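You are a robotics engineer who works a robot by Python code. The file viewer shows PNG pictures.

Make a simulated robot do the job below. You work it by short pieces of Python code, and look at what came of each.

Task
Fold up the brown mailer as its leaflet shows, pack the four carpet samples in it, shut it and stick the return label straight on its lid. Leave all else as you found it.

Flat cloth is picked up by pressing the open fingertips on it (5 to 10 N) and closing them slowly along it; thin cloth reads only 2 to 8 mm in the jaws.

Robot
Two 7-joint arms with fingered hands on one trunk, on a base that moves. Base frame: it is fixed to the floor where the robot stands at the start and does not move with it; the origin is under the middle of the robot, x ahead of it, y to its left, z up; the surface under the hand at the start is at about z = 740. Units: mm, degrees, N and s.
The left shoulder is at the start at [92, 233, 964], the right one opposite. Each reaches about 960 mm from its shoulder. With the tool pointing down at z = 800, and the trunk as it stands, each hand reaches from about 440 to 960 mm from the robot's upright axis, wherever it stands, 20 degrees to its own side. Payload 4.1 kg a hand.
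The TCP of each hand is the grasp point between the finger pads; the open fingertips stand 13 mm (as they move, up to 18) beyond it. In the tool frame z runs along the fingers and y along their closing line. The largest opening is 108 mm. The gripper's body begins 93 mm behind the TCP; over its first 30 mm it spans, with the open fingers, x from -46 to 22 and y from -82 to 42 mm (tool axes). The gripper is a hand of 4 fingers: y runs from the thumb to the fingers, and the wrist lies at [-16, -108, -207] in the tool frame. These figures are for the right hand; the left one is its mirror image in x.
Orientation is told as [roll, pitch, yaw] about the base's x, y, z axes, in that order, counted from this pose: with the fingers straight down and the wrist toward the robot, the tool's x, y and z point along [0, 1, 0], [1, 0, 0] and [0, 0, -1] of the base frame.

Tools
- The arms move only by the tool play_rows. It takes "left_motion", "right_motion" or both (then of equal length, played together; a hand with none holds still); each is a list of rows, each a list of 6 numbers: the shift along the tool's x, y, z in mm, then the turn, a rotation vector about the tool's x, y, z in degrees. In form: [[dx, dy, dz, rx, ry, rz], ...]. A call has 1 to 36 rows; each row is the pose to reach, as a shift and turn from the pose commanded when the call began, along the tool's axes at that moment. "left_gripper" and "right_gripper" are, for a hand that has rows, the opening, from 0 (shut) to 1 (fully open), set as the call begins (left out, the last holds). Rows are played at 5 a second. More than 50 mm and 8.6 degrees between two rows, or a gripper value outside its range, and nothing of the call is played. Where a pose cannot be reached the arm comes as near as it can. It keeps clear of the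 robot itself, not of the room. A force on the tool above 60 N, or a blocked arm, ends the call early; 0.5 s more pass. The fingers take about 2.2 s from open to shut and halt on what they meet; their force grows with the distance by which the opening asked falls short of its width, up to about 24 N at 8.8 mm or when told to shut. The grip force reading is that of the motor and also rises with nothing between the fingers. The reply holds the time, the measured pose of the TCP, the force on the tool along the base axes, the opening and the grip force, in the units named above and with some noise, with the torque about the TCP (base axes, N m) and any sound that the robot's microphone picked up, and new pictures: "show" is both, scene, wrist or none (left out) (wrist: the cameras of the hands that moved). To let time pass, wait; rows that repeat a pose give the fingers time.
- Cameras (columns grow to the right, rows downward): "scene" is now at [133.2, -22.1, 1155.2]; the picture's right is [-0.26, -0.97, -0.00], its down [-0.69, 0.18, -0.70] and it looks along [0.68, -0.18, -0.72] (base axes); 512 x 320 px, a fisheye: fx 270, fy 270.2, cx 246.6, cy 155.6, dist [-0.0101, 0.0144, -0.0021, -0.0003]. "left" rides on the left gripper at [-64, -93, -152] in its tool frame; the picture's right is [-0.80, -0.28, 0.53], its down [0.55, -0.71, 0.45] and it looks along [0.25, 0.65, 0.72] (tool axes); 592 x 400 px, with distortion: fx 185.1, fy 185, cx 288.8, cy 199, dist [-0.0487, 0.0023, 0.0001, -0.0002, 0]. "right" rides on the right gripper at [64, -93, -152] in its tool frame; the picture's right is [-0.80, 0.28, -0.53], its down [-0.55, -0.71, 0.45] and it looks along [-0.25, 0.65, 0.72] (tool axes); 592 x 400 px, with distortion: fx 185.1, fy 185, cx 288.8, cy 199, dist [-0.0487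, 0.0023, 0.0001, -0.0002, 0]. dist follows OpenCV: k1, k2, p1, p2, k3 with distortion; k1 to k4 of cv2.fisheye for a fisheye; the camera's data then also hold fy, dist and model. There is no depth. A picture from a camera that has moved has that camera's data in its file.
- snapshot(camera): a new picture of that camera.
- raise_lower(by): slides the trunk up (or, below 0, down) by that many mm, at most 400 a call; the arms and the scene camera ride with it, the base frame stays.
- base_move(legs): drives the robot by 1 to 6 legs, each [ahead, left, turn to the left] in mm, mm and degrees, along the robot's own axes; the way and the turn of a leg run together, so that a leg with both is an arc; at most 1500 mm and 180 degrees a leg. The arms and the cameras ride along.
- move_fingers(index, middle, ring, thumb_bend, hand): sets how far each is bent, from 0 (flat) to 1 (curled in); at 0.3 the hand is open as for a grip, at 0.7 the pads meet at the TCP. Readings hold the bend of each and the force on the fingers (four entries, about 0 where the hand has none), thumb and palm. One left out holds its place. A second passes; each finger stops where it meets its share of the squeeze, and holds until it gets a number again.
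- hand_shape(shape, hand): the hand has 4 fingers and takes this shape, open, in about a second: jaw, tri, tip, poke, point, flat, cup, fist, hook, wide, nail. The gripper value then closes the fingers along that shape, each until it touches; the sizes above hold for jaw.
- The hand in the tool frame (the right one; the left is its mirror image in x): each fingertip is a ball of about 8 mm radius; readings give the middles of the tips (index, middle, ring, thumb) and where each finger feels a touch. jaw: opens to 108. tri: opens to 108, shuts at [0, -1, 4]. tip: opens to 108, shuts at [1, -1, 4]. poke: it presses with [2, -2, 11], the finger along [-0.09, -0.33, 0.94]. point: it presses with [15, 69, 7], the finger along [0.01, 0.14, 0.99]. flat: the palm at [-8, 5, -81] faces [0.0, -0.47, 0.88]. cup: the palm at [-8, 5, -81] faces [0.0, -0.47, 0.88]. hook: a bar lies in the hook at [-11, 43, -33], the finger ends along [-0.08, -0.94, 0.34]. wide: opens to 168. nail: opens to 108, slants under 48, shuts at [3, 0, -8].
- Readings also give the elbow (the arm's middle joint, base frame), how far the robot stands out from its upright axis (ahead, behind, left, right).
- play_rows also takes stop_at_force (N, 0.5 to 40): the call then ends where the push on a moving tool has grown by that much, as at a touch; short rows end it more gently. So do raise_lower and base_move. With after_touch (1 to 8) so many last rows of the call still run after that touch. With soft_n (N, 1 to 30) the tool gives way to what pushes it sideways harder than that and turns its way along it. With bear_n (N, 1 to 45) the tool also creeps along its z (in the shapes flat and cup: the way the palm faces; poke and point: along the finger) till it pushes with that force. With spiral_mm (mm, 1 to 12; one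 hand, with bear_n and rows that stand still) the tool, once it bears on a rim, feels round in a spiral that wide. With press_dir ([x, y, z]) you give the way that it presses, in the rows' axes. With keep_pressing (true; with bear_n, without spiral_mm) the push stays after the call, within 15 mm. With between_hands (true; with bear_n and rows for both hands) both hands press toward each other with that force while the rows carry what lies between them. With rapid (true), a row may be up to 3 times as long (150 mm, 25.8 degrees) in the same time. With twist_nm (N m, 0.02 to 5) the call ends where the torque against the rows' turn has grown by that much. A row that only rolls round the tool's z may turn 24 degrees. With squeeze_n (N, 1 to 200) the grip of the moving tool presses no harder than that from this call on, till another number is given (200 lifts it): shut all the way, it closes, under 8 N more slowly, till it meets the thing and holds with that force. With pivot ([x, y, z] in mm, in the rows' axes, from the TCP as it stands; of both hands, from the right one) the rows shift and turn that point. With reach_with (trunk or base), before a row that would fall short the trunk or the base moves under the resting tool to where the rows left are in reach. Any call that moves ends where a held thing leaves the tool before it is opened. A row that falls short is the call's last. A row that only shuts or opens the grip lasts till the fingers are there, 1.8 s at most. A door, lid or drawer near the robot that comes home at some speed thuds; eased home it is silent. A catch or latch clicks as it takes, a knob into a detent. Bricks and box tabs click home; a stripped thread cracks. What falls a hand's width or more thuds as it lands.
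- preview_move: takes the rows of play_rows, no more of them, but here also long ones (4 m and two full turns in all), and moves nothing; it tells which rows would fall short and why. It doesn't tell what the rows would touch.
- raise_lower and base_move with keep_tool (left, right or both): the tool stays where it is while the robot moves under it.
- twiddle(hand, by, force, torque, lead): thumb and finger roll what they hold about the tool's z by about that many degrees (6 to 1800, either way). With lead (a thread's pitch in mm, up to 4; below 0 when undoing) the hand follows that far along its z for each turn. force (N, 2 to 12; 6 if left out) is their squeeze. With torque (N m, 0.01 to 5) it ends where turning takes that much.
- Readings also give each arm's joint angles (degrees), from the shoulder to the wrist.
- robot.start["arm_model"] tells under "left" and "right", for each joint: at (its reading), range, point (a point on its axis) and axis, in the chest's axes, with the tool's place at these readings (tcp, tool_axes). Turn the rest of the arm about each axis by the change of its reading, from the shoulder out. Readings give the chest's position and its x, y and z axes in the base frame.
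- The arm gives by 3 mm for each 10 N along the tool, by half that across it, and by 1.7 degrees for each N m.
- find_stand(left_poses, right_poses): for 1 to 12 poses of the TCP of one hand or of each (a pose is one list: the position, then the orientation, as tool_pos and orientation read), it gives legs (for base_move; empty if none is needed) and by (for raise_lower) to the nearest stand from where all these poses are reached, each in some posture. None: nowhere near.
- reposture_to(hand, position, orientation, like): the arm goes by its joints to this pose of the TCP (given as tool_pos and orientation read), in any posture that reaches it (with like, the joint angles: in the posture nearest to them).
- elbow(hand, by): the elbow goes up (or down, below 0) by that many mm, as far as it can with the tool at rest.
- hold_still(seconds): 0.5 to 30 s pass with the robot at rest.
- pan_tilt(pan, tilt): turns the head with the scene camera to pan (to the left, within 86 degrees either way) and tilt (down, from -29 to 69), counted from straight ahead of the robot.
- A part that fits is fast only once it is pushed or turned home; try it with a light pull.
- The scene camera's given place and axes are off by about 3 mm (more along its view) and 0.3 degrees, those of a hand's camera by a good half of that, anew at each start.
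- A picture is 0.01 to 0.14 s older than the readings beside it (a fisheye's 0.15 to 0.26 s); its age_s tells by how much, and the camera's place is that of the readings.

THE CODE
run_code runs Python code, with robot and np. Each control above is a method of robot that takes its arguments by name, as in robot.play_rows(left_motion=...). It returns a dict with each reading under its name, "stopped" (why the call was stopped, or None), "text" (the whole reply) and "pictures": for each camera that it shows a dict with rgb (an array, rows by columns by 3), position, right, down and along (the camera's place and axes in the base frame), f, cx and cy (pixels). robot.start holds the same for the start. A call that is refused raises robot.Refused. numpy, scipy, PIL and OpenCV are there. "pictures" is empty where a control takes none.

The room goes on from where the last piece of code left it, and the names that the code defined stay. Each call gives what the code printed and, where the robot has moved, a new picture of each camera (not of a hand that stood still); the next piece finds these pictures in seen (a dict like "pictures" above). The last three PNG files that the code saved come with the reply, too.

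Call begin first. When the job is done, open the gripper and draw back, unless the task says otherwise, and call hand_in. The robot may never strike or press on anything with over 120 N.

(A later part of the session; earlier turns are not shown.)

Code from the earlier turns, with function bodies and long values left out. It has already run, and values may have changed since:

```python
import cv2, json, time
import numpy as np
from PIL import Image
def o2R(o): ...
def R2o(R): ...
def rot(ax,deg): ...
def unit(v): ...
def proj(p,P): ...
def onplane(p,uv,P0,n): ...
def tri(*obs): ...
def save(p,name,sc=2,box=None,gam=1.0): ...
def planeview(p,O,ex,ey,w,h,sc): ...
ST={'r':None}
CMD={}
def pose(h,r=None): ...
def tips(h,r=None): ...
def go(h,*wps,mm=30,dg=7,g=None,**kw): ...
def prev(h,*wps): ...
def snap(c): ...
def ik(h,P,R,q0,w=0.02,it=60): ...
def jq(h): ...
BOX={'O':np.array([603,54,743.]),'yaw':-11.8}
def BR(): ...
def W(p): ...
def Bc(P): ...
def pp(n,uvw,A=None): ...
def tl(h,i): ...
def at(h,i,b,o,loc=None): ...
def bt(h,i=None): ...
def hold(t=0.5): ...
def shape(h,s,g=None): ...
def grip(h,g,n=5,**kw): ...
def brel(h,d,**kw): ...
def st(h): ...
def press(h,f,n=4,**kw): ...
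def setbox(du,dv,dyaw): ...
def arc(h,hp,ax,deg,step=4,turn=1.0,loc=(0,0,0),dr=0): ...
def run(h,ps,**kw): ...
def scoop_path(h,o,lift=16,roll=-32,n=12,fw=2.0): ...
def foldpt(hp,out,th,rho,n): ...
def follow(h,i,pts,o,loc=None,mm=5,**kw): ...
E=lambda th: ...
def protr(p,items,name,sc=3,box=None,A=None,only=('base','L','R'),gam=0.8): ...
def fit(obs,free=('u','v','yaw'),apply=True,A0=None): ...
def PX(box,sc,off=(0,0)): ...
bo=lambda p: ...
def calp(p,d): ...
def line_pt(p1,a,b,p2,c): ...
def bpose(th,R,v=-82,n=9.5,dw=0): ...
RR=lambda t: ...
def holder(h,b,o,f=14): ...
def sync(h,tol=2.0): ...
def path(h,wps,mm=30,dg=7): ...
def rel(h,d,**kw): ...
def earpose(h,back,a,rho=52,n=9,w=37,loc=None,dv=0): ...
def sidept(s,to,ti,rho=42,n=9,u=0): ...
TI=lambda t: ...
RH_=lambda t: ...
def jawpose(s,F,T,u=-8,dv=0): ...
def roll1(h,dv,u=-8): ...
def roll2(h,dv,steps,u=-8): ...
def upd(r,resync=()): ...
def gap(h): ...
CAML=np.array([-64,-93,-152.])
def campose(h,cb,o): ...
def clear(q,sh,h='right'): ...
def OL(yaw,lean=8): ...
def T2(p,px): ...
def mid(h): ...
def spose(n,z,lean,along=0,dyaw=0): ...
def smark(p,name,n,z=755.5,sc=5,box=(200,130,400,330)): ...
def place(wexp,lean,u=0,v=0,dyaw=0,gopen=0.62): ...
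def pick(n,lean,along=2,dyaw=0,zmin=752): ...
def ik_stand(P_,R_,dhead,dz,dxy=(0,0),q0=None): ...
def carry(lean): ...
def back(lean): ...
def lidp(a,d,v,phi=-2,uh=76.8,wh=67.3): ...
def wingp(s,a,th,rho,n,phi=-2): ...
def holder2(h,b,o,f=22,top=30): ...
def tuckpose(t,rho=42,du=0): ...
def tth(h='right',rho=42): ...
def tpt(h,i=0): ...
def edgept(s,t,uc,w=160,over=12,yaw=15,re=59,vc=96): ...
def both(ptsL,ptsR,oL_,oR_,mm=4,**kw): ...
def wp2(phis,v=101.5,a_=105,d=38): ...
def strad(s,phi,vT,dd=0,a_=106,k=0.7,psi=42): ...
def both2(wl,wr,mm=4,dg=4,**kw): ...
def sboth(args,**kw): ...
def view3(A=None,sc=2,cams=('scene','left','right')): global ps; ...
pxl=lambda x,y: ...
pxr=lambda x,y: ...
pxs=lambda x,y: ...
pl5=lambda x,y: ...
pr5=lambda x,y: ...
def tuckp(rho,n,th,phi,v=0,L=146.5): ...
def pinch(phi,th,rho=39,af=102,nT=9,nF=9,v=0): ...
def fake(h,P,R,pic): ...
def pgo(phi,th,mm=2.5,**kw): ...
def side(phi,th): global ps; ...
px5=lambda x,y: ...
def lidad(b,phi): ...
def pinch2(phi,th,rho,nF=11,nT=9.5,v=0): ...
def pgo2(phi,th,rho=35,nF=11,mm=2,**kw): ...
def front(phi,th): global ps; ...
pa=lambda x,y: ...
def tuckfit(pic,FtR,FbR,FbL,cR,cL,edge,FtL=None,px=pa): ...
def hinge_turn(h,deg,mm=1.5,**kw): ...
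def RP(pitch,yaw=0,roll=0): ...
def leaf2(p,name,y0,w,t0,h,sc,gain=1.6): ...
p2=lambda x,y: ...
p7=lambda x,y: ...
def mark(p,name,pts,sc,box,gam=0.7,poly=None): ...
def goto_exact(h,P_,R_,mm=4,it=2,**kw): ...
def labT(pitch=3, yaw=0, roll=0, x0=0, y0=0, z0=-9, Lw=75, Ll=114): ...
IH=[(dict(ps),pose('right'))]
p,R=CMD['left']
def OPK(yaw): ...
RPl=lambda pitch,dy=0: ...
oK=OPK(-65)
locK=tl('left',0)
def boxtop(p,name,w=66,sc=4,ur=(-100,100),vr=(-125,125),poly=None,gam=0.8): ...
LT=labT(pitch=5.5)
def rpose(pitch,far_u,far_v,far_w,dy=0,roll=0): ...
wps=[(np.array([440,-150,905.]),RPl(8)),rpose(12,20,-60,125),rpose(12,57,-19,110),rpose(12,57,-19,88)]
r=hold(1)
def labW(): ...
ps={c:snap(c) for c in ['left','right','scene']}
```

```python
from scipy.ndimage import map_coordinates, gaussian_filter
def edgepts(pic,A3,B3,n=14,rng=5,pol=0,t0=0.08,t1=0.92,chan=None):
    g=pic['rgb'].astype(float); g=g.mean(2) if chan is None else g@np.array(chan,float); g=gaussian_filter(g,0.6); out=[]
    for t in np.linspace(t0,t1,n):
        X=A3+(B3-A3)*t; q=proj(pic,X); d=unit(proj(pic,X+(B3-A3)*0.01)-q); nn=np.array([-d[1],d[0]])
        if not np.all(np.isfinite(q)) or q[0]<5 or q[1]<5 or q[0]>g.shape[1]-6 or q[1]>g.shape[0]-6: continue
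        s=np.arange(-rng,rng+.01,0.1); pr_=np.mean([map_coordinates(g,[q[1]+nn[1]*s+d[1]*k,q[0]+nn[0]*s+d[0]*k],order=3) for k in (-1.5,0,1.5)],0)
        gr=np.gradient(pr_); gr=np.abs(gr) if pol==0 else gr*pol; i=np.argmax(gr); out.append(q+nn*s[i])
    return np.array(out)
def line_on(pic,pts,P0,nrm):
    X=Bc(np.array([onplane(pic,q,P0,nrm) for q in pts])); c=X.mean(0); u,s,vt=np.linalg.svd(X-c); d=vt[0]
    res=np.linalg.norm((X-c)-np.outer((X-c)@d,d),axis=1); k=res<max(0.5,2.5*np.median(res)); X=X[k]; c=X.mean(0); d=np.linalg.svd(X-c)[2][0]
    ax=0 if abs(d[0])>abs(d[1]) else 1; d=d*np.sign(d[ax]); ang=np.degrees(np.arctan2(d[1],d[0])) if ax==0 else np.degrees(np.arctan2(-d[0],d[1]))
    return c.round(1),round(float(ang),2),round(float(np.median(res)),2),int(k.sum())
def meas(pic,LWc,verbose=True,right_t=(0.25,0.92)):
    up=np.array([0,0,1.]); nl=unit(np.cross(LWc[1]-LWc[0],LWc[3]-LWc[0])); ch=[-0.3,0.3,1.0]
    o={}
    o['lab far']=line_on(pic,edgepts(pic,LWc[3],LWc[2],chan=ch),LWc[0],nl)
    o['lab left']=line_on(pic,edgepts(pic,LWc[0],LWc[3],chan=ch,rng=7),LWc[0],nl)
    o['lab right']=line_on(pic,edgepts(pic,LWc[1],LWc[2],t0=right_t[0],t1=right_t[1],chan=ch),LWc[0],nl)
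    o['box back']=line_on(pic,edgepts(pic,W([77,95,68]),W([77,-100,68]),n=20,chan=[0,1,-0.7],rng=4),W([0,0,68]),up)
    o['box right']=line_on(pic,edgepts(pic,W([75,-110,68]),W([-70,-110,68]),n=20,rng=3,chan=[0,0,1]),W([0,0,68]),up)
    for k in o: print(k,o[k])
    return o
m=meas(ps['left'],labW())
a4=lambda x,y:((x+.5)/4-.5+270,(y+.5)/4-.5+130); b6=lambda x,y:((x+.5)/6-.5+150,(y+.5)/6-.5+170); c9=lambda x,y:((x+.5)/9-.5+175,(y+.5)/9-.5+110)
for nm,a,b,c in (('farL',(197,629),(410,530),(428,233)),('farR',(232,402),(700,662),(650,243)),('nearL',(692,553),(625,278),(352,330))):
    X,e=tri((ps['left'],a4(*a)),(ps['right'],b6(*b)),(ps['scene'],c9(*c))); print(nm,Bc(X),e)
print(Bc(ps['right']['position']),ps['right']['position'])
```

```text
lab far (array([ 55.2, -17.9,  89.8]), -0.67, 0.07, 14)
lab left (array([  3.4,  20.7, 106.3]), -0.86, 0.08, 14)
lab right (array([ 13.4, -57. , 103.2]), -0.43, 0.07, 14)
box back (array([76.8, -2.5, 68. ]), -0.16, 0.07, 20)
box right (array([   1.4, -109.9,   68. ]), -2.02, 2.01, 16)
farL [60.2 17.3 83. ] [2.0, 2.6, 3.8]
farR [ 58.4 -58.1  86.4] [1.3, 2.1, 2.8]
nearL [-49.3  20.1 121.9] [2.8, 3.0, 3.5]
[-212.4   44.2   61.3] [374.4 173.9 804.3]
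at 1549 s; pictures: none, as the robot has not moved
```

```python
P_,R_=rpose(12,57,-21,75,dy=0.5)
goto_exact('right',P_,R_,mm=2,it=1); st('right'); print(Bc(labW()))
ps={c:snap(c) for c in ['left','right','scene']}
m=meas(ps['left'],labW(),right_t=(0.3,0.92))
mark(ps['left'],'a.png',tips('right')[[0,1,3]],4,(270,130,560,380),0.9,poly=labW()); mark(ps['right'],'b.png',tips('right')[[0,1,3]],6,(150,170,350,340),0.6,poly=labW());mark(ps['scene'],'c.png',tips('right')[[0,1,3]],9,(175,110,285,220),0.9,poly=labW())
```

```text
right [543.6 104.2 848.9] err [ 1.5  0.1 -0.4] rot err [ 0.   0.2 -0.2]
right tips(box) idx [-36.  -12.6 108.8] th [-40.8 -20.5  97.9] F(box) [ 0.9  0.3 -0.5] ff [4.7, 3.1, 0.1, 0.0, 7.7, 0.1] w 0.1 [[10.1, -1.2, 4.4], [-10.3, 1.0, 3.4], None, [0.4, -0.7, 3.1]]
[[-50.3  15.7 108.9]
 [-50.  -59.3 108.9]
 [ 58.6 -58.8  74.2]
 [ 58.3  16.2  74.3]]
lab far (array([ 56.5, -20.7,  74.9]), 1.96, 0.16, 14)
lab left (array([ 3.4, 19.4, 91.8]), 1.11, 0.06, 14)
lab right (array([ 16.3, -59.3,  87.7]), 1.37, 0.03, 14)
box back (array([76.8, -2.4, 68. ]), -0.18, 0.1, 20)
box right (array([  -1.7, -111.5,   68. ]), 0.82, 1.16, 18)
at 1553 s; pictures: scene, right, a.png, b.png, c.png
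```

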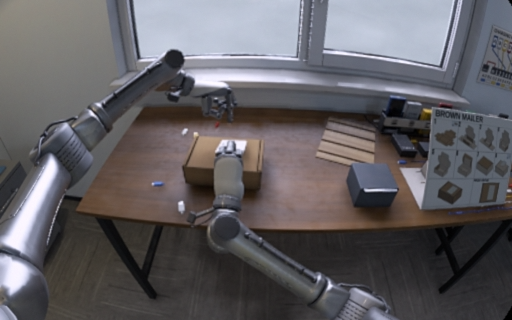

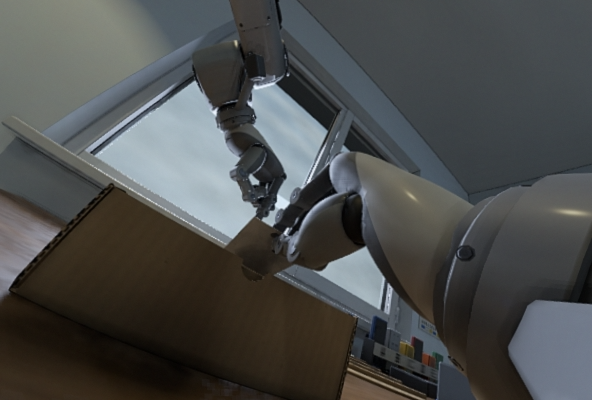

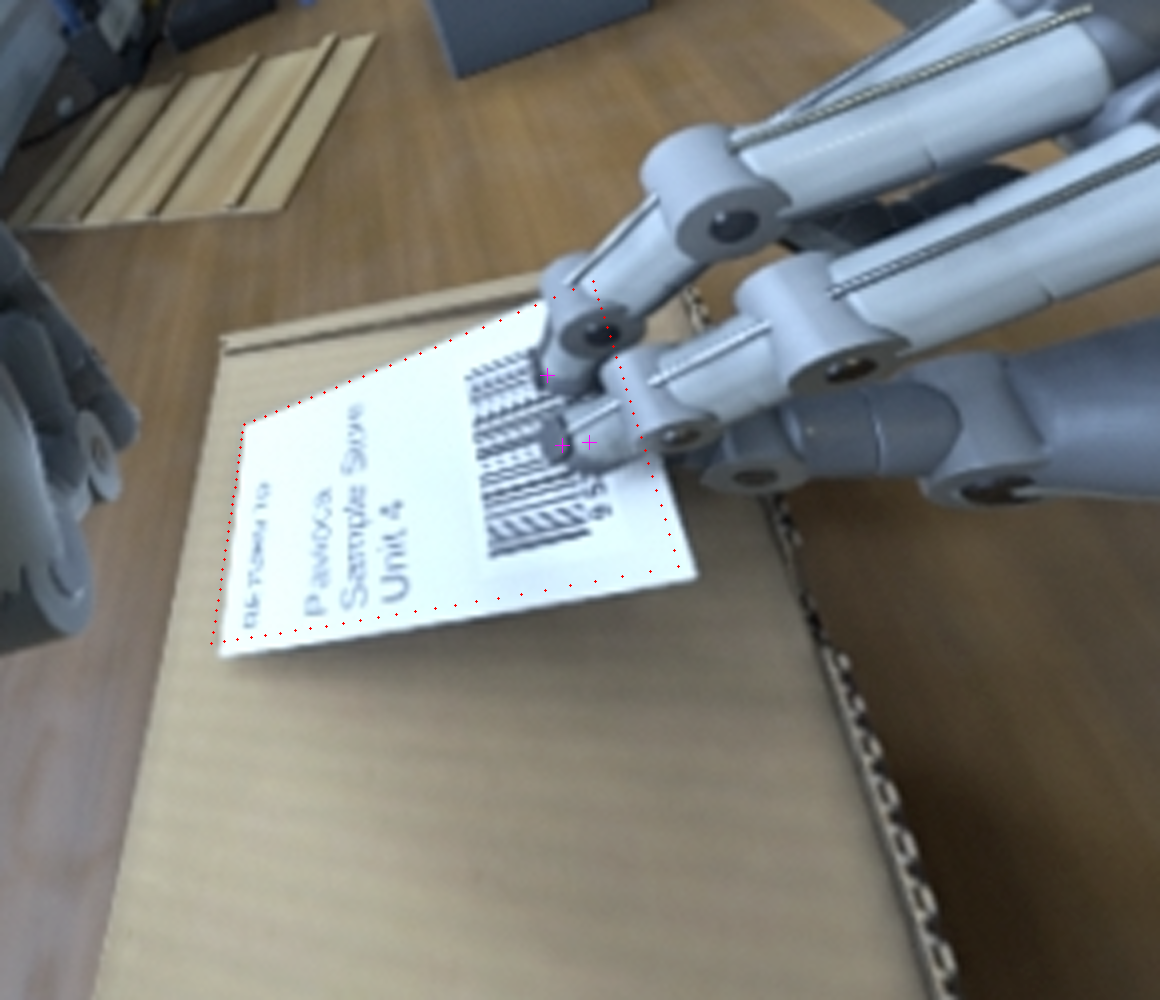

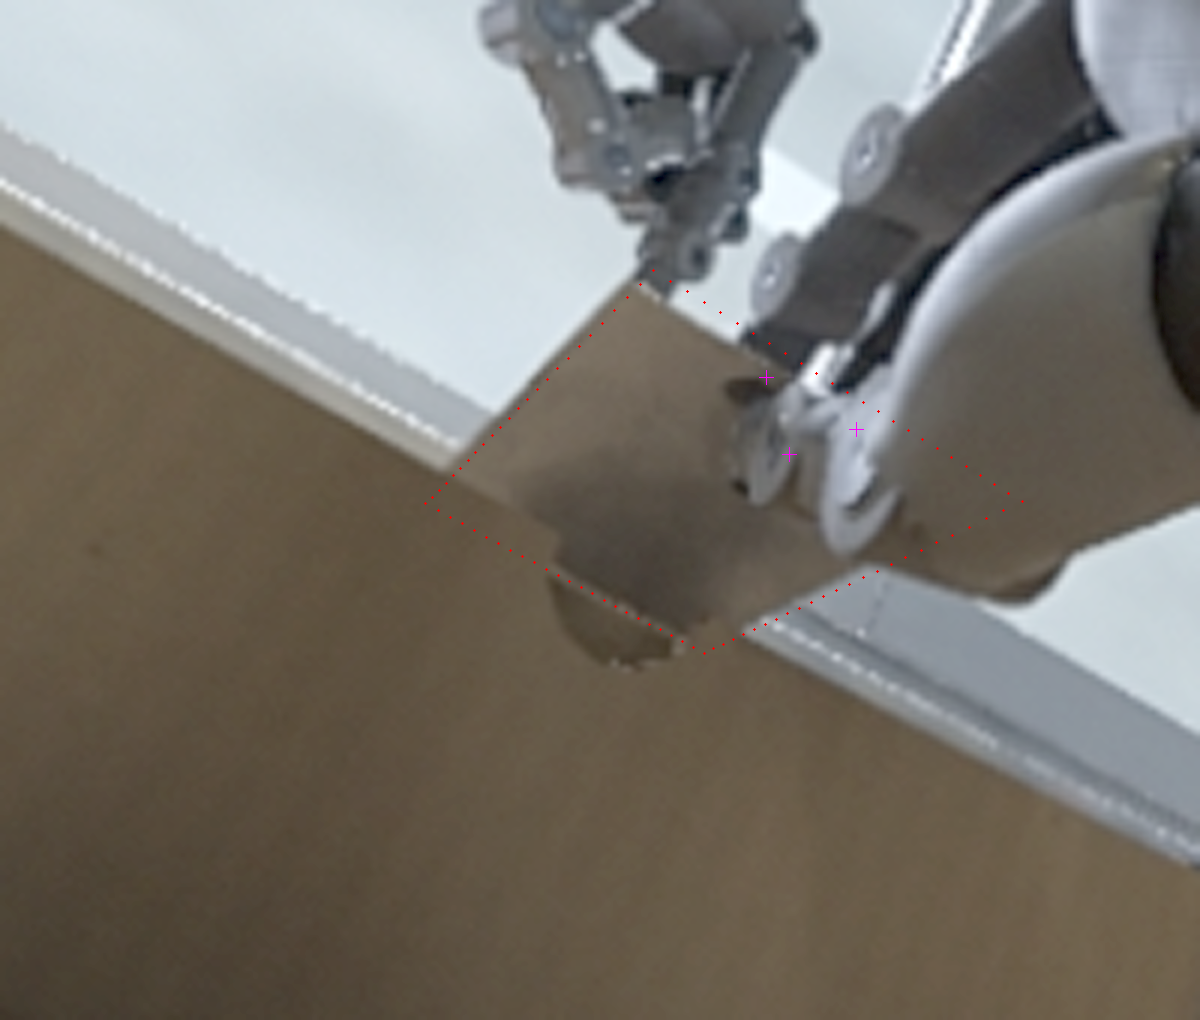

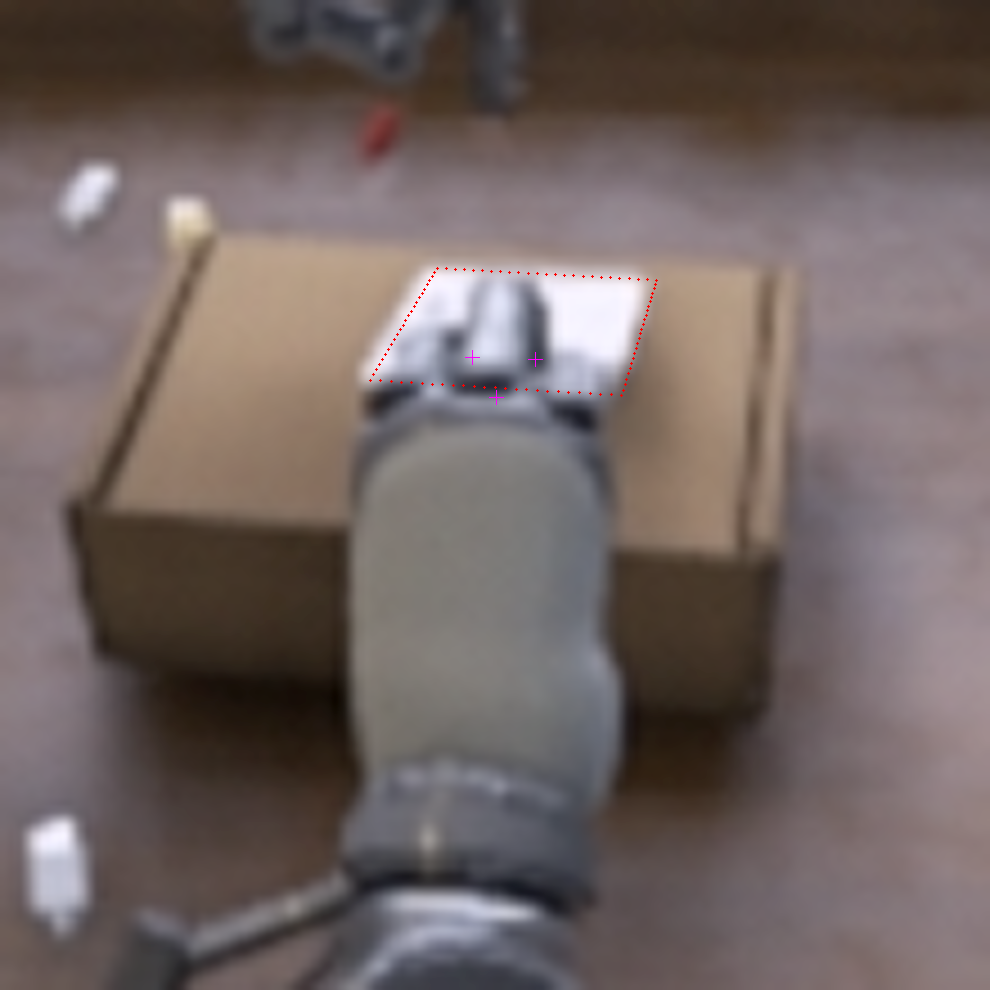

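```python
for i in range(2):
    r=hold(1.5); pic=snap('left'); print(pose('right')[0],R2o(pose('right')[1]),r['right_finger forces'],r['right_fingertips'])
    m=meas(pic,labW(),right_t=(0.3,0.92))
pr_=snap('right')
save(pr_,'b.png',10,(210,200,320,300),0.5); save(IH[0][0]['right'],'c.png',10,(210,200,320,300),0.6); save(pic,'a.png',8,(310,210,400,310),1.3)
```

```text
[543.6 104.2 848.9] [  0.1 -77.8  -1.1] [4.1, 3.0, 0.0, 0.1, 7.3, 0.0] [[10.3, 5.2, 4.9], [-10.1, 4.5, 4.9], [-27.3, -5.0, -71.4], [1.3, -7.6, 2.5]]
lab far (array([ 56.8, -20.7,  74.8]), 0.34, 0.18, 14)
lab left (array([ 3.7, 17.9, 91.7]), -0.17, 0.07, 14)
lab right (array([ 16.5, -59.8,  87.7]), 0.24, 0.06, 14)
box back (array([76.7, -2.4, 68. ]), -0.16, 0.09, 20)
box right (array([  -1.7, -111.6,   68. ]), 0.86, 1.18, 18)
[543.6 104.2 848.9] [  0.1 -77.8  -1.1] [4.5, 3.0, 0.0, 0.0, 7.7, 0.0] [[10.5, 3.7, 4.7], [-10.1, 4.5, 4.9], [-27.3, -5.0, -71.4], [1.3, -7.6, 2.5]]
lab far (array([ 56.3, -20.5,  74.9]), 1.6, 0.13, 14)
lab left (array([ 3.5, 18.8, 91.7]), 0.44, 0.07, 14)
lab right (array([ 16.4, -59.7,  87.7]), 0.85, 0.08, 14)
box back (array([76.7, -2.4, 68. ]), -0.18, 0.08, 20)
box right (array([  -1.7, -111.5,   68. ]), 0.82, 1.15, 18)
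at 1556 s; pictures: scene, b.png, c.png, a.png
```

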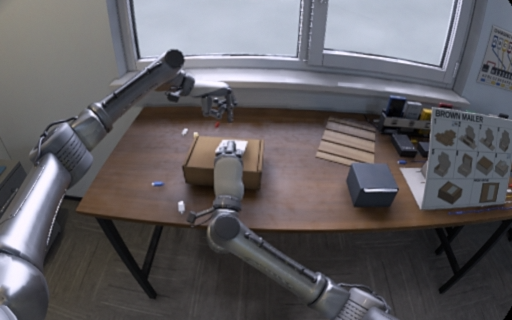

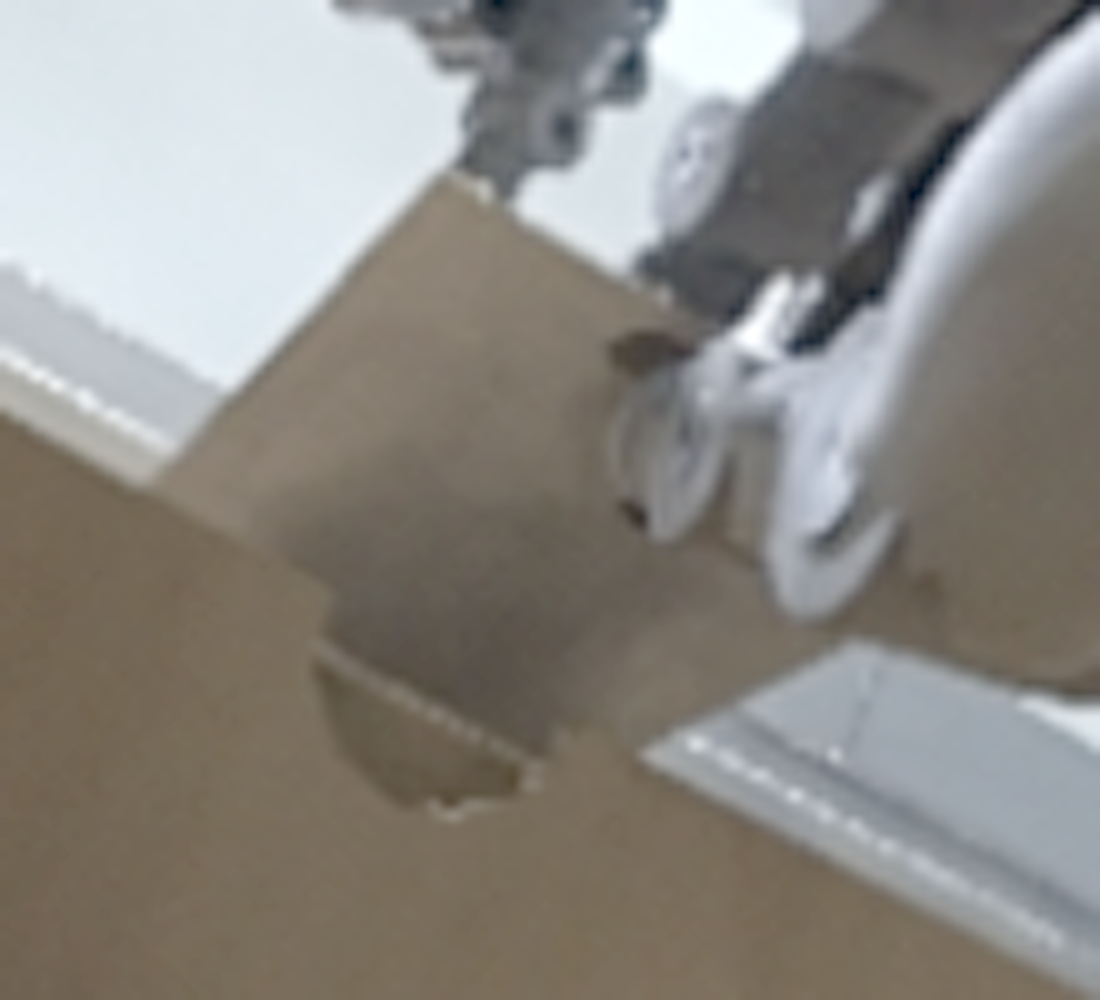

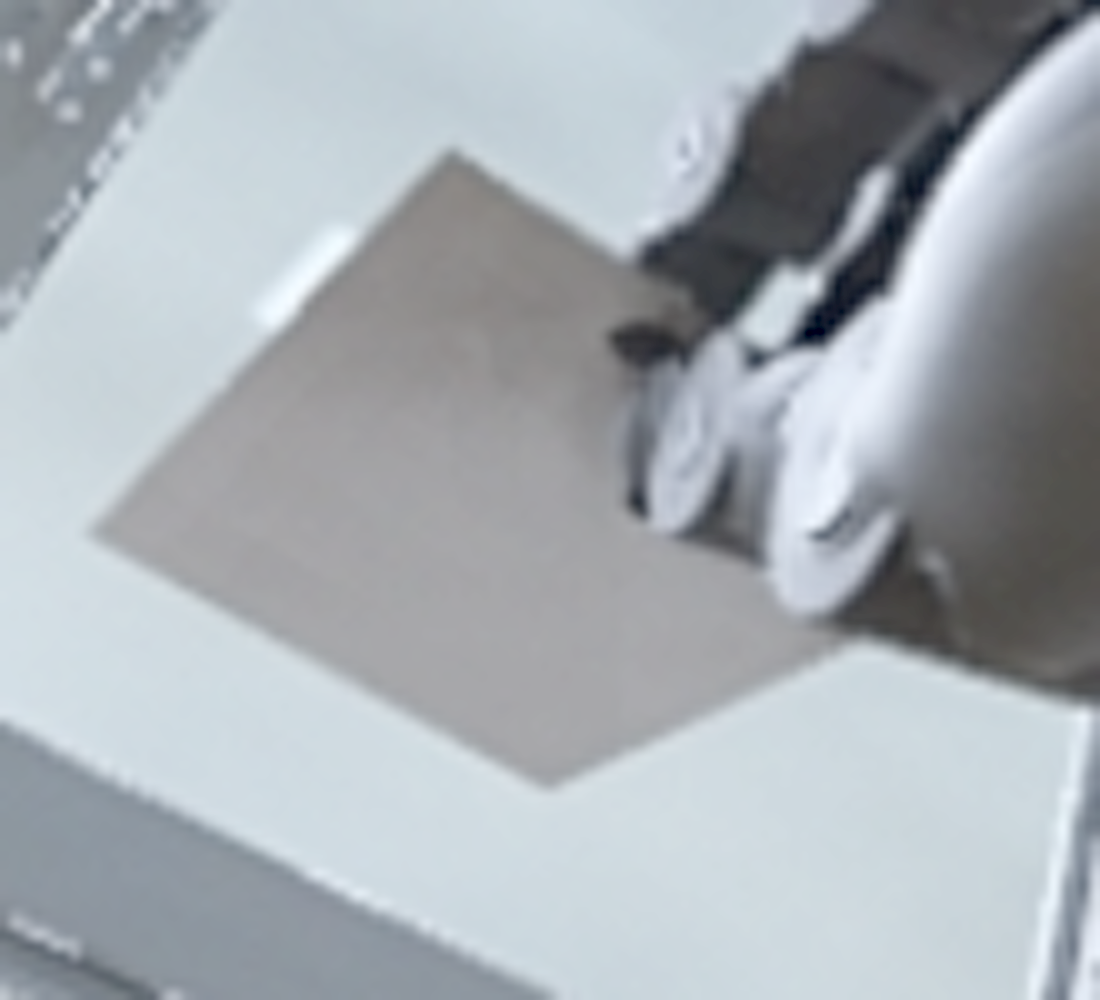

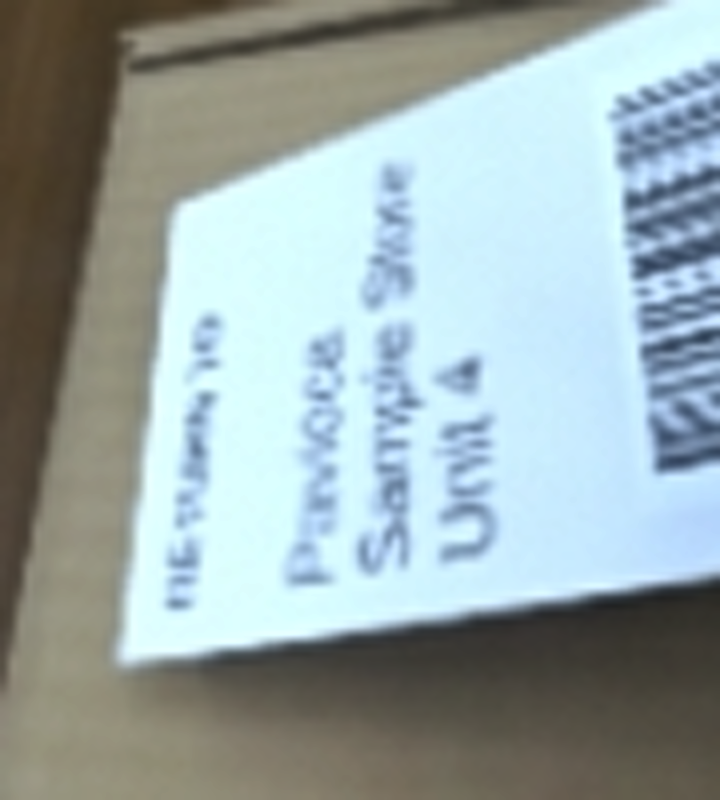

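```python
p,R=CMD['right']; far=p+R@((LT[2]+LT[3])/2); Q=rot('z',-0.6)
go('right',(far+Q@(p-far)+[0,0,-7],Q@R),mm=1.5,dg=1,quiet=True); hold(0.5); st('right'); print(Bc(labW()))
follow('left',0,[[50,-19,110],[49,-20,92]],oK,locK,mm=6); hold(0.5); st('left')
ps={c:snap(c) for c in ['left','right']}
m=meas(ps['left'],labW(),right_t=(0.3,0.8))
mark(ps['left'],'a.png',tips('left')[[0]],4,(230,100,520,350),1.0,poly=labW()); mark(ps['right'],'b.png',tips('right')[[0,1,3]],6,(150,170,350,340),0.6,poly=labW())
```

```text
right tips(box) idx [-35.9 -12.  104.8] th [-40.5 -20.   92.9] F(box) [-0.3  0.3 -0.2] ff [4.3, 3.1, 0.0, 0.0, 7.3, 0.1] w 0.1 [[8.7, -0.6, 3.9], [-10.3, -1.4, 3.3], None, [1.3, -0.9, 2.9]]
[[-49.9  16.2 103.9]
 [-49.7 -58.8 103.9]
 [ 58.9 -58.5  69.2]
 [ 58.7  16.5  69.3]]
left tips(box) idx [ 48.9 -15.6  93.7] th [ 40.6   1.4 136.6] F(box) [ 0.4 -0.2  0. ] ff [0.1, 0.0, 0.1, 0.0, 0.0, 0.0] w 0.1 
lab far (array([ 57.6, -20.1,  69.6]), -1.68, 1.69, 14)
lab left (array([ 3.1, 20.1, 86.9]), -1.3, 0.07, 14)
lab right (array([  9.6, -57. ,  84.9]), -1.55, 0.08, 14)
box back (array([76.8,  7.4, 68. ]), -0.0, 1.26, 11)
box right (array([   4.2, -108.4,   68. ]), -1.94, 0.92, 19)
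at 1561 s; pictures: scene, right, left, a.png, b.png
```

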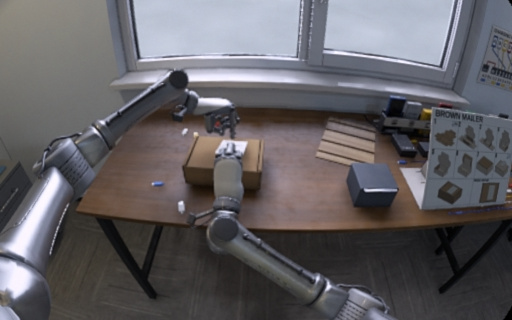

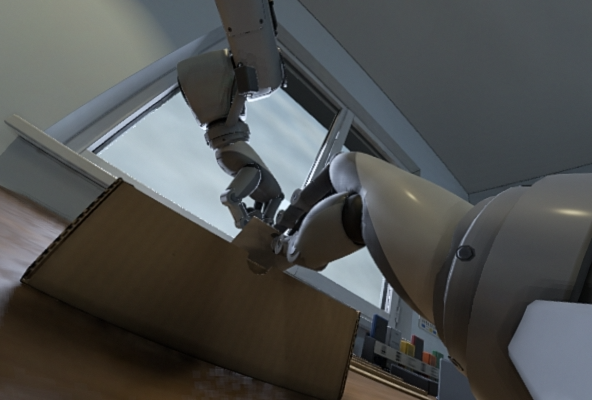

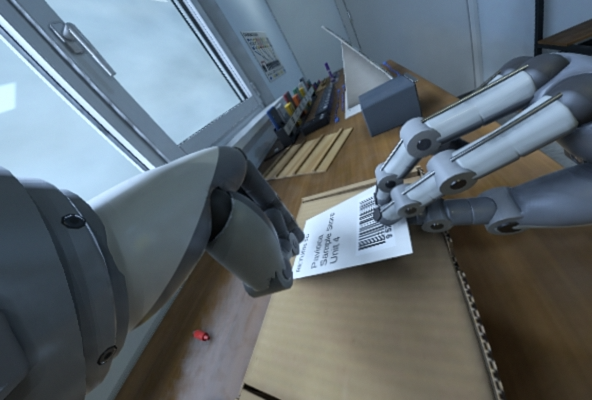

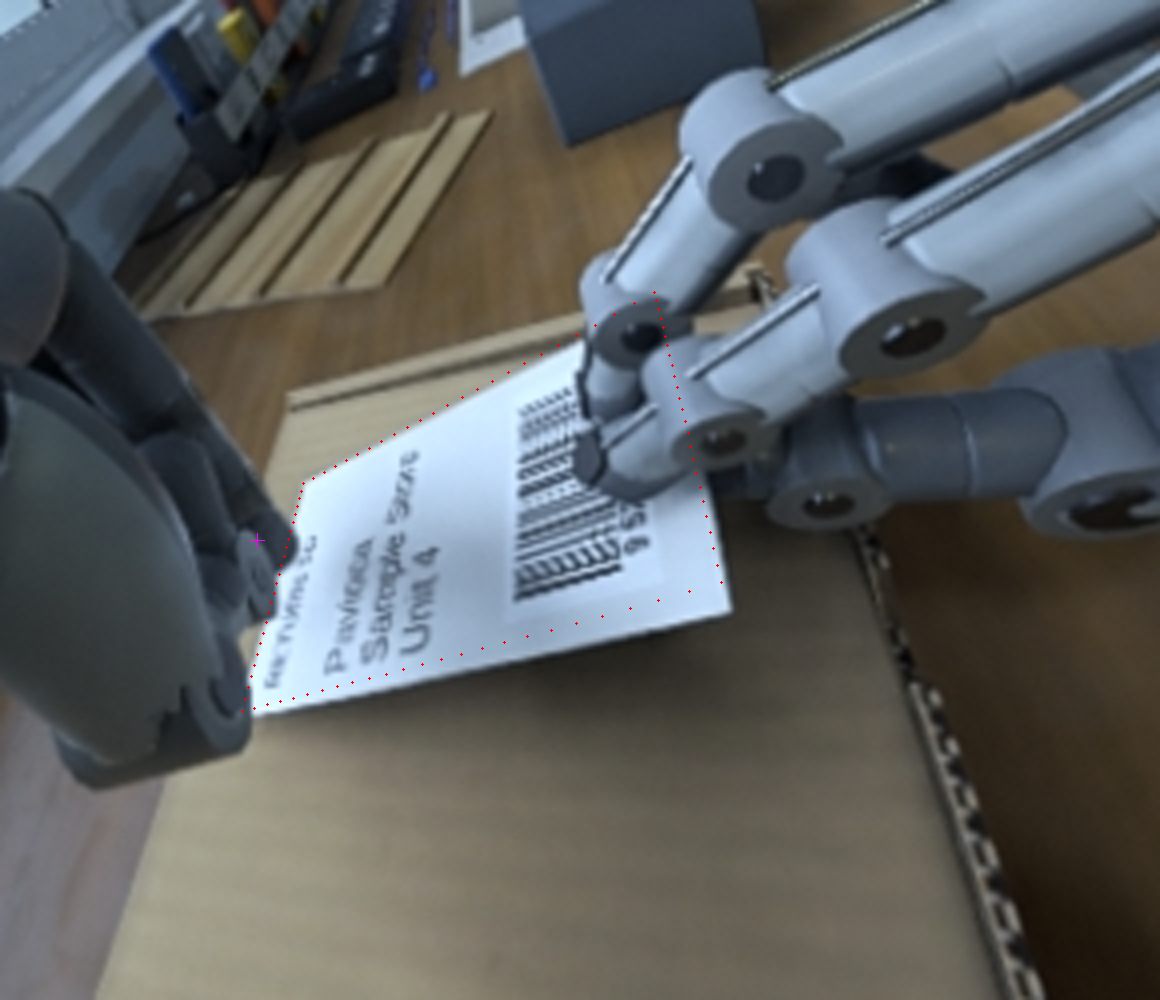

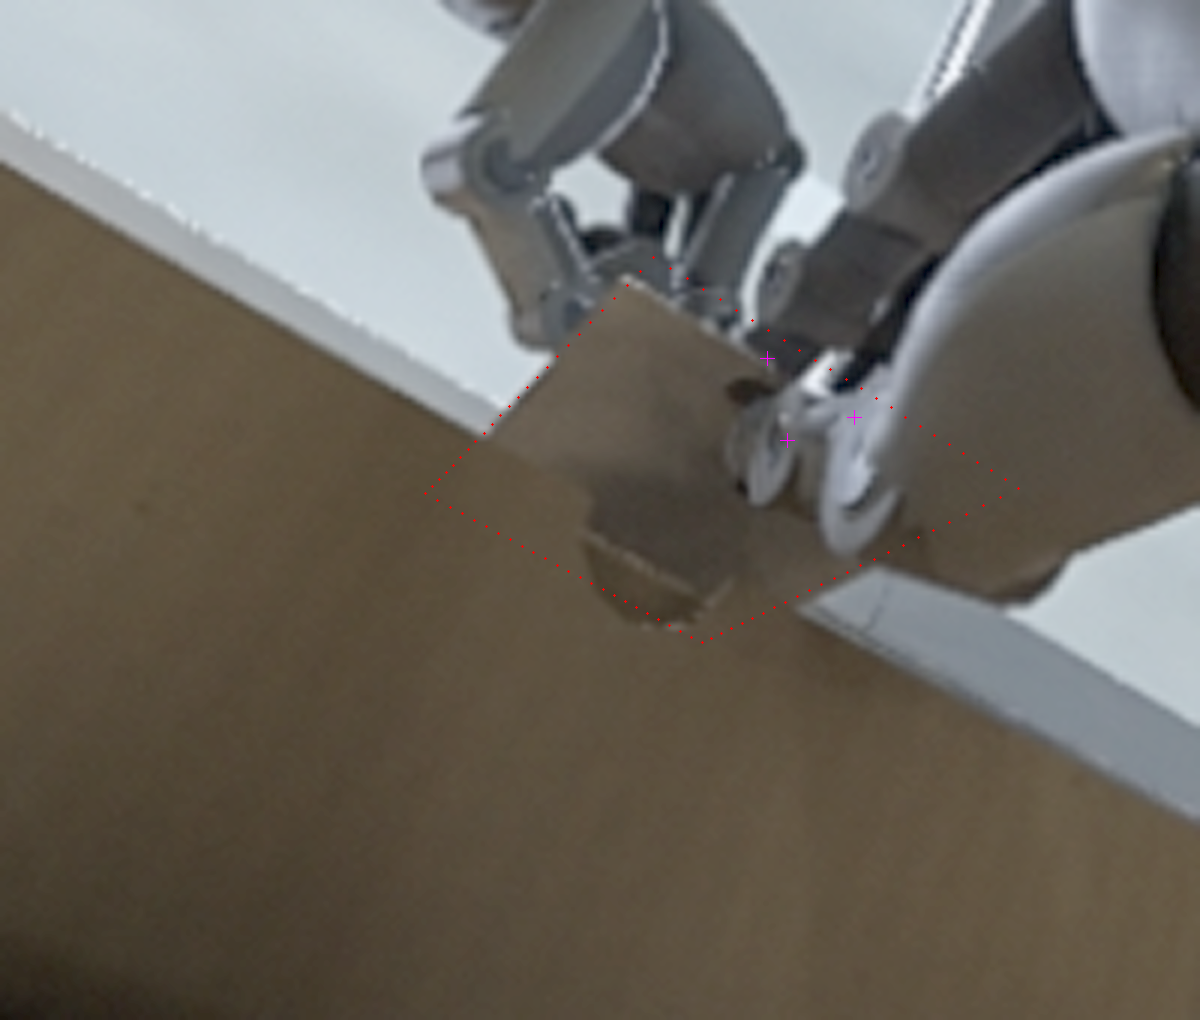

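```python
def meas2(pic,LWc):
    up=np.array([0,0,1.]); nl=unit(np.cross(LWc[1]-LWc[0],LWc[3]-LWc[0])); ch=[-0.3,0.3,1.0]; o={}
    o['lab left']=line_on(pic,edgepts(pic,LWc[0],LWc[3],chan=ch,rng=9,t0=0.1,t1=0.85),LWc[0],nl)
    o['lab right']=line_on(pic,edgepts(pic,LWc[1],LWc[2],t0=0.3,t1=0.92,chan=ch),LWc[0],nl)
    e=np.vstack([edgepts(pic,W([77,95,68]),W([77,45,68]),n=10,chan=[0,1,-0.7],rng=4),edgepts(pic,W([77,-68,68]),W([77,-98,68]),n=8,chan=[0,1,0],rng=2.5)])
    o['box back']=line_on(pic,e,W([0,0,68]),up)
    for pol in (1,-1): o['box right%d'%pol]=line_on(pic,edgepts(pic,W([75,-106,68]),W([-15,-106,68]),n=20,rng=4,pol=pol),W([0,0,68]),up)
    for k in o: print(k,o[k])
    return o
for i in range(3):
    hold(0.7); pic=snap('left'); m=meas2(pic,labW())
im=boxtop(pic,'a.png',68,gam=0.8)
mark(snap('scene'),'c.png',tips('right')[[0,1,3]],9,(175,110,285,220),0.9,poly=labW())
```

```text
lab left (array([ 0.3, 20.2, 87.9]), -1.18, 0.08, 14)
lab right (array([ 16.2, -57.4,  82.9]), -1.7, 0.07, 14)
box back (array([76.8,  2.1, 68. ]), -0.01, 0.07, 18)
box right1 (array([  26.9, -109.2,   68. ]), 0.18, 1.63, 18)
box right-1 (array([  28.5, -100.7,   68. ]), -0.19, 0.15, 20)
lab left (array([ 0.4, 20.1, 87.9]), -1.27, 0.09, 14)
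lab right (array([ 16.2, -57.2,  82.9]), -1.71, 0.05, 14)
box back (array([76.8,  2. , 68. ]), 0.03, 0.09, 18)
box right1 (array([  22.8, -109.3,   68. ]), 0.26, 2.12, 16)
box right-1 (array([  28.5, -100.8,   68. ]), -0.33, 0.13, 20)
lab left (array([ 0.4, 20.1, 87.8]), -1.26, 0.07, 14)
lab right (array([ 16.2, -57.3,  82.8]), -1.87, 0.09, 14)
box back (array([76.8,  2.1, 68. ]), 0.0, 0.03, 18)
box right1 (array([  22.9, -109.3,   68. ]), 0.13, 2.1, 16)
box right-1 (array([  28.5, -100.7,   68. ]), -0.26, 0.12, 20)
at 1563 s; pictures: scene, a.png, c.png
```

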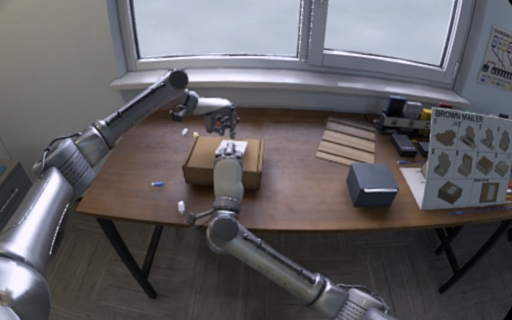

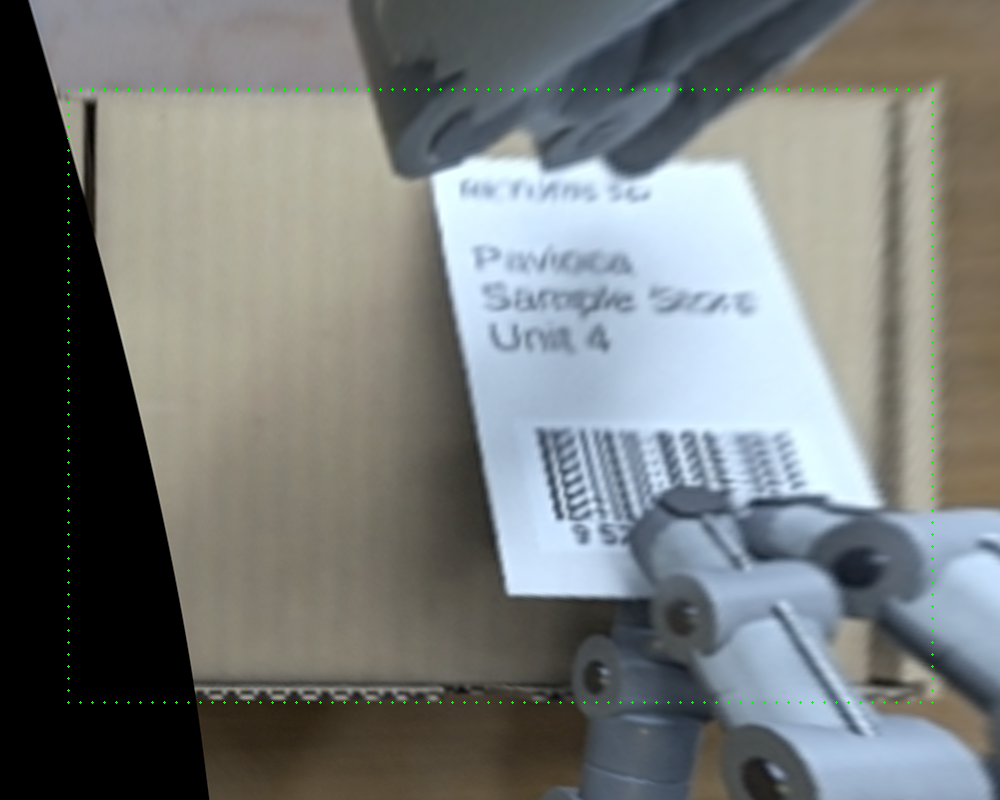

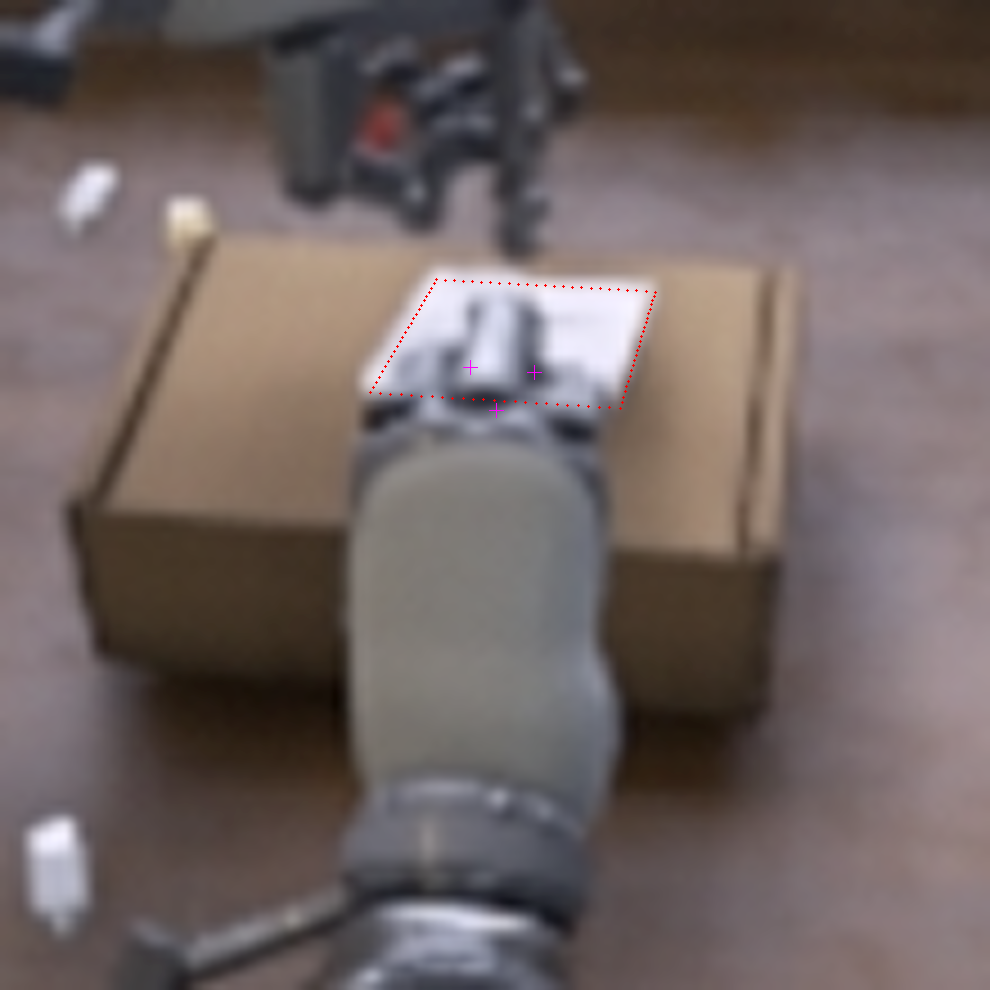

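```python
p,R=CMD['right']; far=p+R@((LT[2]+LT[3])/2); Q=rot('z',0.7); p2_=far+Q@(p-far)+BR()@[-0.5,2.5,0]
go('right',(p+[0,0,4],R),(p2_+[0,0,4],Q@R),(p2_+[0,0,-1],Q@R),mm=1.5,dg=1,quiet=True); hold(0.7); st('right'); print(Bc(labW()))
for i in range(2):
    hold(0.5); pic=snap('left'); m=meas2(pic,labW()); a,b=m['lab left'][1],m['lab right'][1]; print('true yaw',a-(b-a)/0.59*0.58)
im=boxtop(pic,'a.png',68,gam=0.8)
```

```text
right tips(box) idx [-39.1  -8.6 100.1] th [-43.6 -16.5  88.1] F(box) [-0.5 -0.4 -0.1] ff [4.3, 3.0, 0.0, 0.0, 7.1, 0.0] w 0.1 [[8.1, -1.2, 3.8], [-10.3, -1.4, 3.4], None, [1.0, -1.5, 3.1]]
[[-53.1  19.6  99. ]
 [-52.9 -55.4  99.1]
 [ 55.9 -55.1  65. ]
 [ 55.7  19.9  64.9]]
lab left (array([-1.7, 21.3, 83. ]), -2.43, 0.04, 14)
lab right (array([ 15.1, -58.6,  77.9]), -4.2, 0.08, 14)
box back (array([76.8,  2.1, 68. ]), 0.02, 0.04, 18)
box right1 (array([  22.8, -109.2,   68. ]), 0.27, 2.12, 16)
box right-1 (array([  28.5, -100.8,   68. ]), -0.26, 0.1, 20)
true yaw -0.6900000000000004
lab left (array([-1.7, 21.3, 83. ]), -2.47, 0.04, 14)
lab right (array([ 15.1, -58.5,  77.9]), -4.27, 0.11, 14)
box back (array([76.8,  2.1, 68. ]), 0.02, 0.1, 18)
box right1 (array([  30.9, -109.2,   68. ]), 0.05, 0.06, 20)
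box right-1 (array([  28.5, -100.7,   68. ]), -0.28, 0.11, 20)
true yaw -0.7005084745762722
at 1566 s; pictures: scene, right, a.png
```

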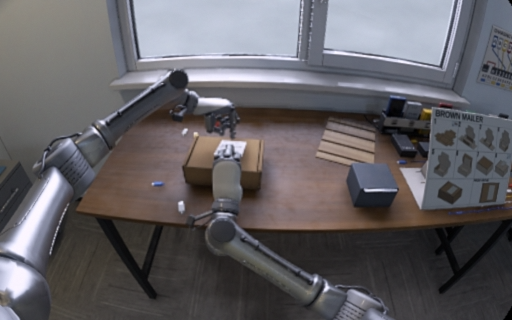

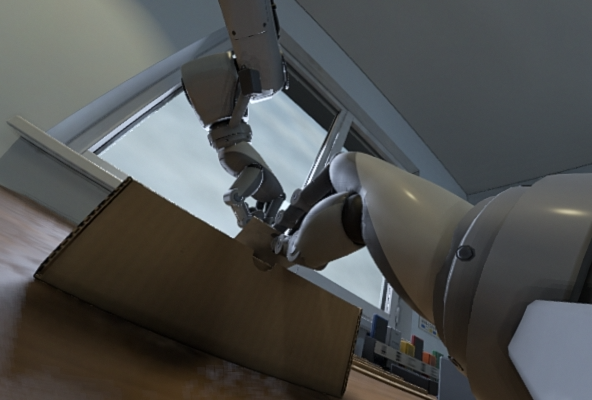

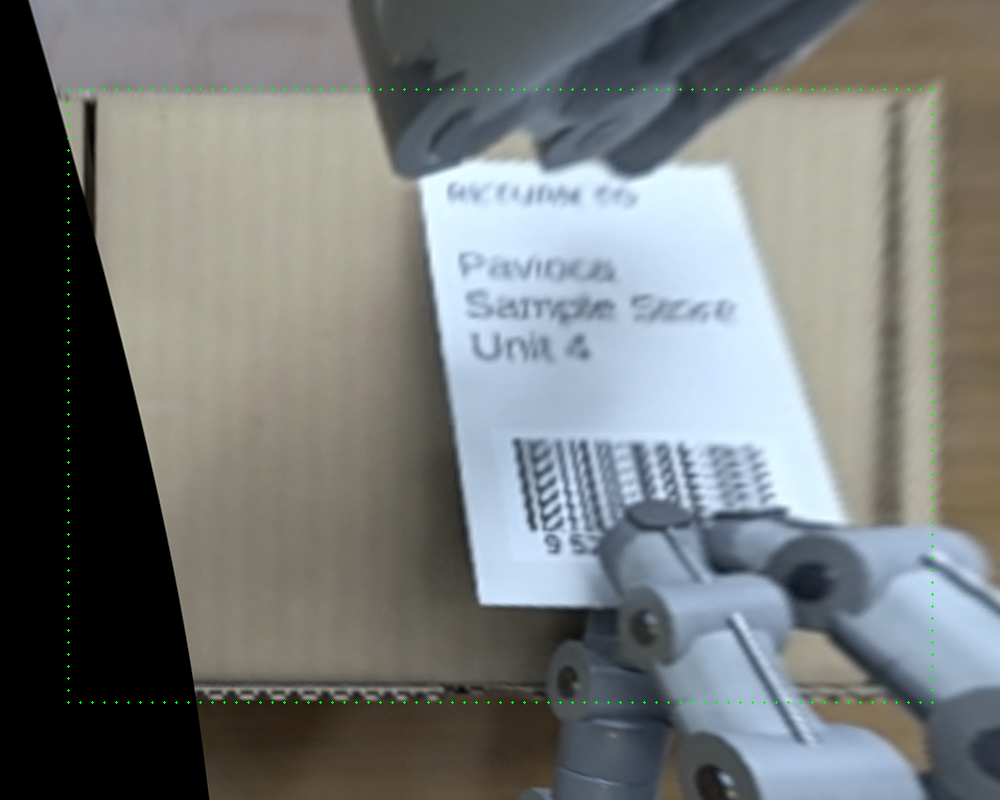

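```python
brel('left',[0.5,-3,-8],mm=2,quiet=True); hold(0.5); st('left')
for i in range(9):
    brel('left',[0,0,-1.3],mm=1.3,quiet=True); r=hold(0.5); st('left')
    if r['left_finger forces'][0]>0.5: break
st('right'); print(tpt('left',0))
pic=snap('left'); m=meas2(pic,labW()); a,b=m['lab left'][1],m['lab right'][1]; print('true yaw',a-(b-a)/0.59*0.58)
im=boxtop(pic,'a.png',68,gam=0.8); save(pic,'b.png',4,(230,100,520,350))
```

```text
left tips(box) idx [ 48.9 -19.1  84.4] th [ 40.6  -2.2 127.3] F(box) [0.3 0.6 0.2] ff [0.1, 0.0, 0.0, 0.1, 0.1, 0.0] w 0.1 
left tips(box) idx [ 50.6 -20.4  82.8] th [ 42.2  -3.4 125.7] F(box) [-0.5  0.2  0.7] ff [0.1, 0.0, 0.0, 0.0, 0.0, 0.0] w 0.1 
left tips(box) idx [ 50.7 -20.4  82.8] th [ 42.3  -3.4 125.7] F(box) [ 0.6 -0.2  0.6] ff [0.0, 0.0, 0.0, 0.0, 0.0, 0.1] w 0.1 
left tips(box) idx [ 50.2 -20.4  80.7] th [ 41.8  -3.4 123.6] F(box) [-0.5 -0.4 -1.1] ff [0.1, 0.0, 0.0, 0.0, 0.1, 0.1] w 0.1 
left tips(box) idx [ 49.5 -19.2  79.7] th [ 41.1  -2.3 122.6] F(box) [-0.1 -0.4 -0.4] ff [0.2, 0.1, 0.0, 0.0, 0.1, 0.0] w 0.1 
left tips(box) idx [ 49.5 -19.1  79.7] th [ 41.2  -2.2 122.6] F(box) [-0.   0.1  0. ] ff [0.1, 0.0, 0.0, 0.0, 0.0, 0.0] w 0.1 
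left tips(box) idx [ 49.2 -20.5  78. ] th [ 41.4  -2.4 121.6] F(box) [0.2 0.7 2.3] ff [1.6, 0.0, 0.1, 0.1, 0.0, 0.0] w 0.1 [[-3.9, 3.5, 11.1], None, None, None]
right tips(box) idx [-39.2  -8.6 100.1] th [-43.7 -16.5  88.1] F(box) [-0.8 -0.1 -0.1] ff [4.2, 2.8, 0.0, 0.0, 7.4, 0.0] w 0.1 [[9.1, -0.6, 3.3], [-9.4, -1.2, 3.8], None, [0.7, -1.8, 3.0]]
[ 49.  -25.8  71.9]
lab left (array([-1.1, 19.3, 82.7]), -2.55, 0.05, 14)
lab right (array([ 16.5, -61.4,  77.4]), -4.32, 0.09, 14)
box back (array([77.8,  1.7, 68. ]), 0.06, 0.07, 18)
box right1 (array([  30.1, -108.8,   68. ]), 6.13, 3.74, 19)
box right-1 (array([  29.2, -103.3,   68. ]), -0.38, 0.06, 20)
true yaw -0.8099999999999994
at 1576 s; pictures: scene, left, a.png, b.png
```

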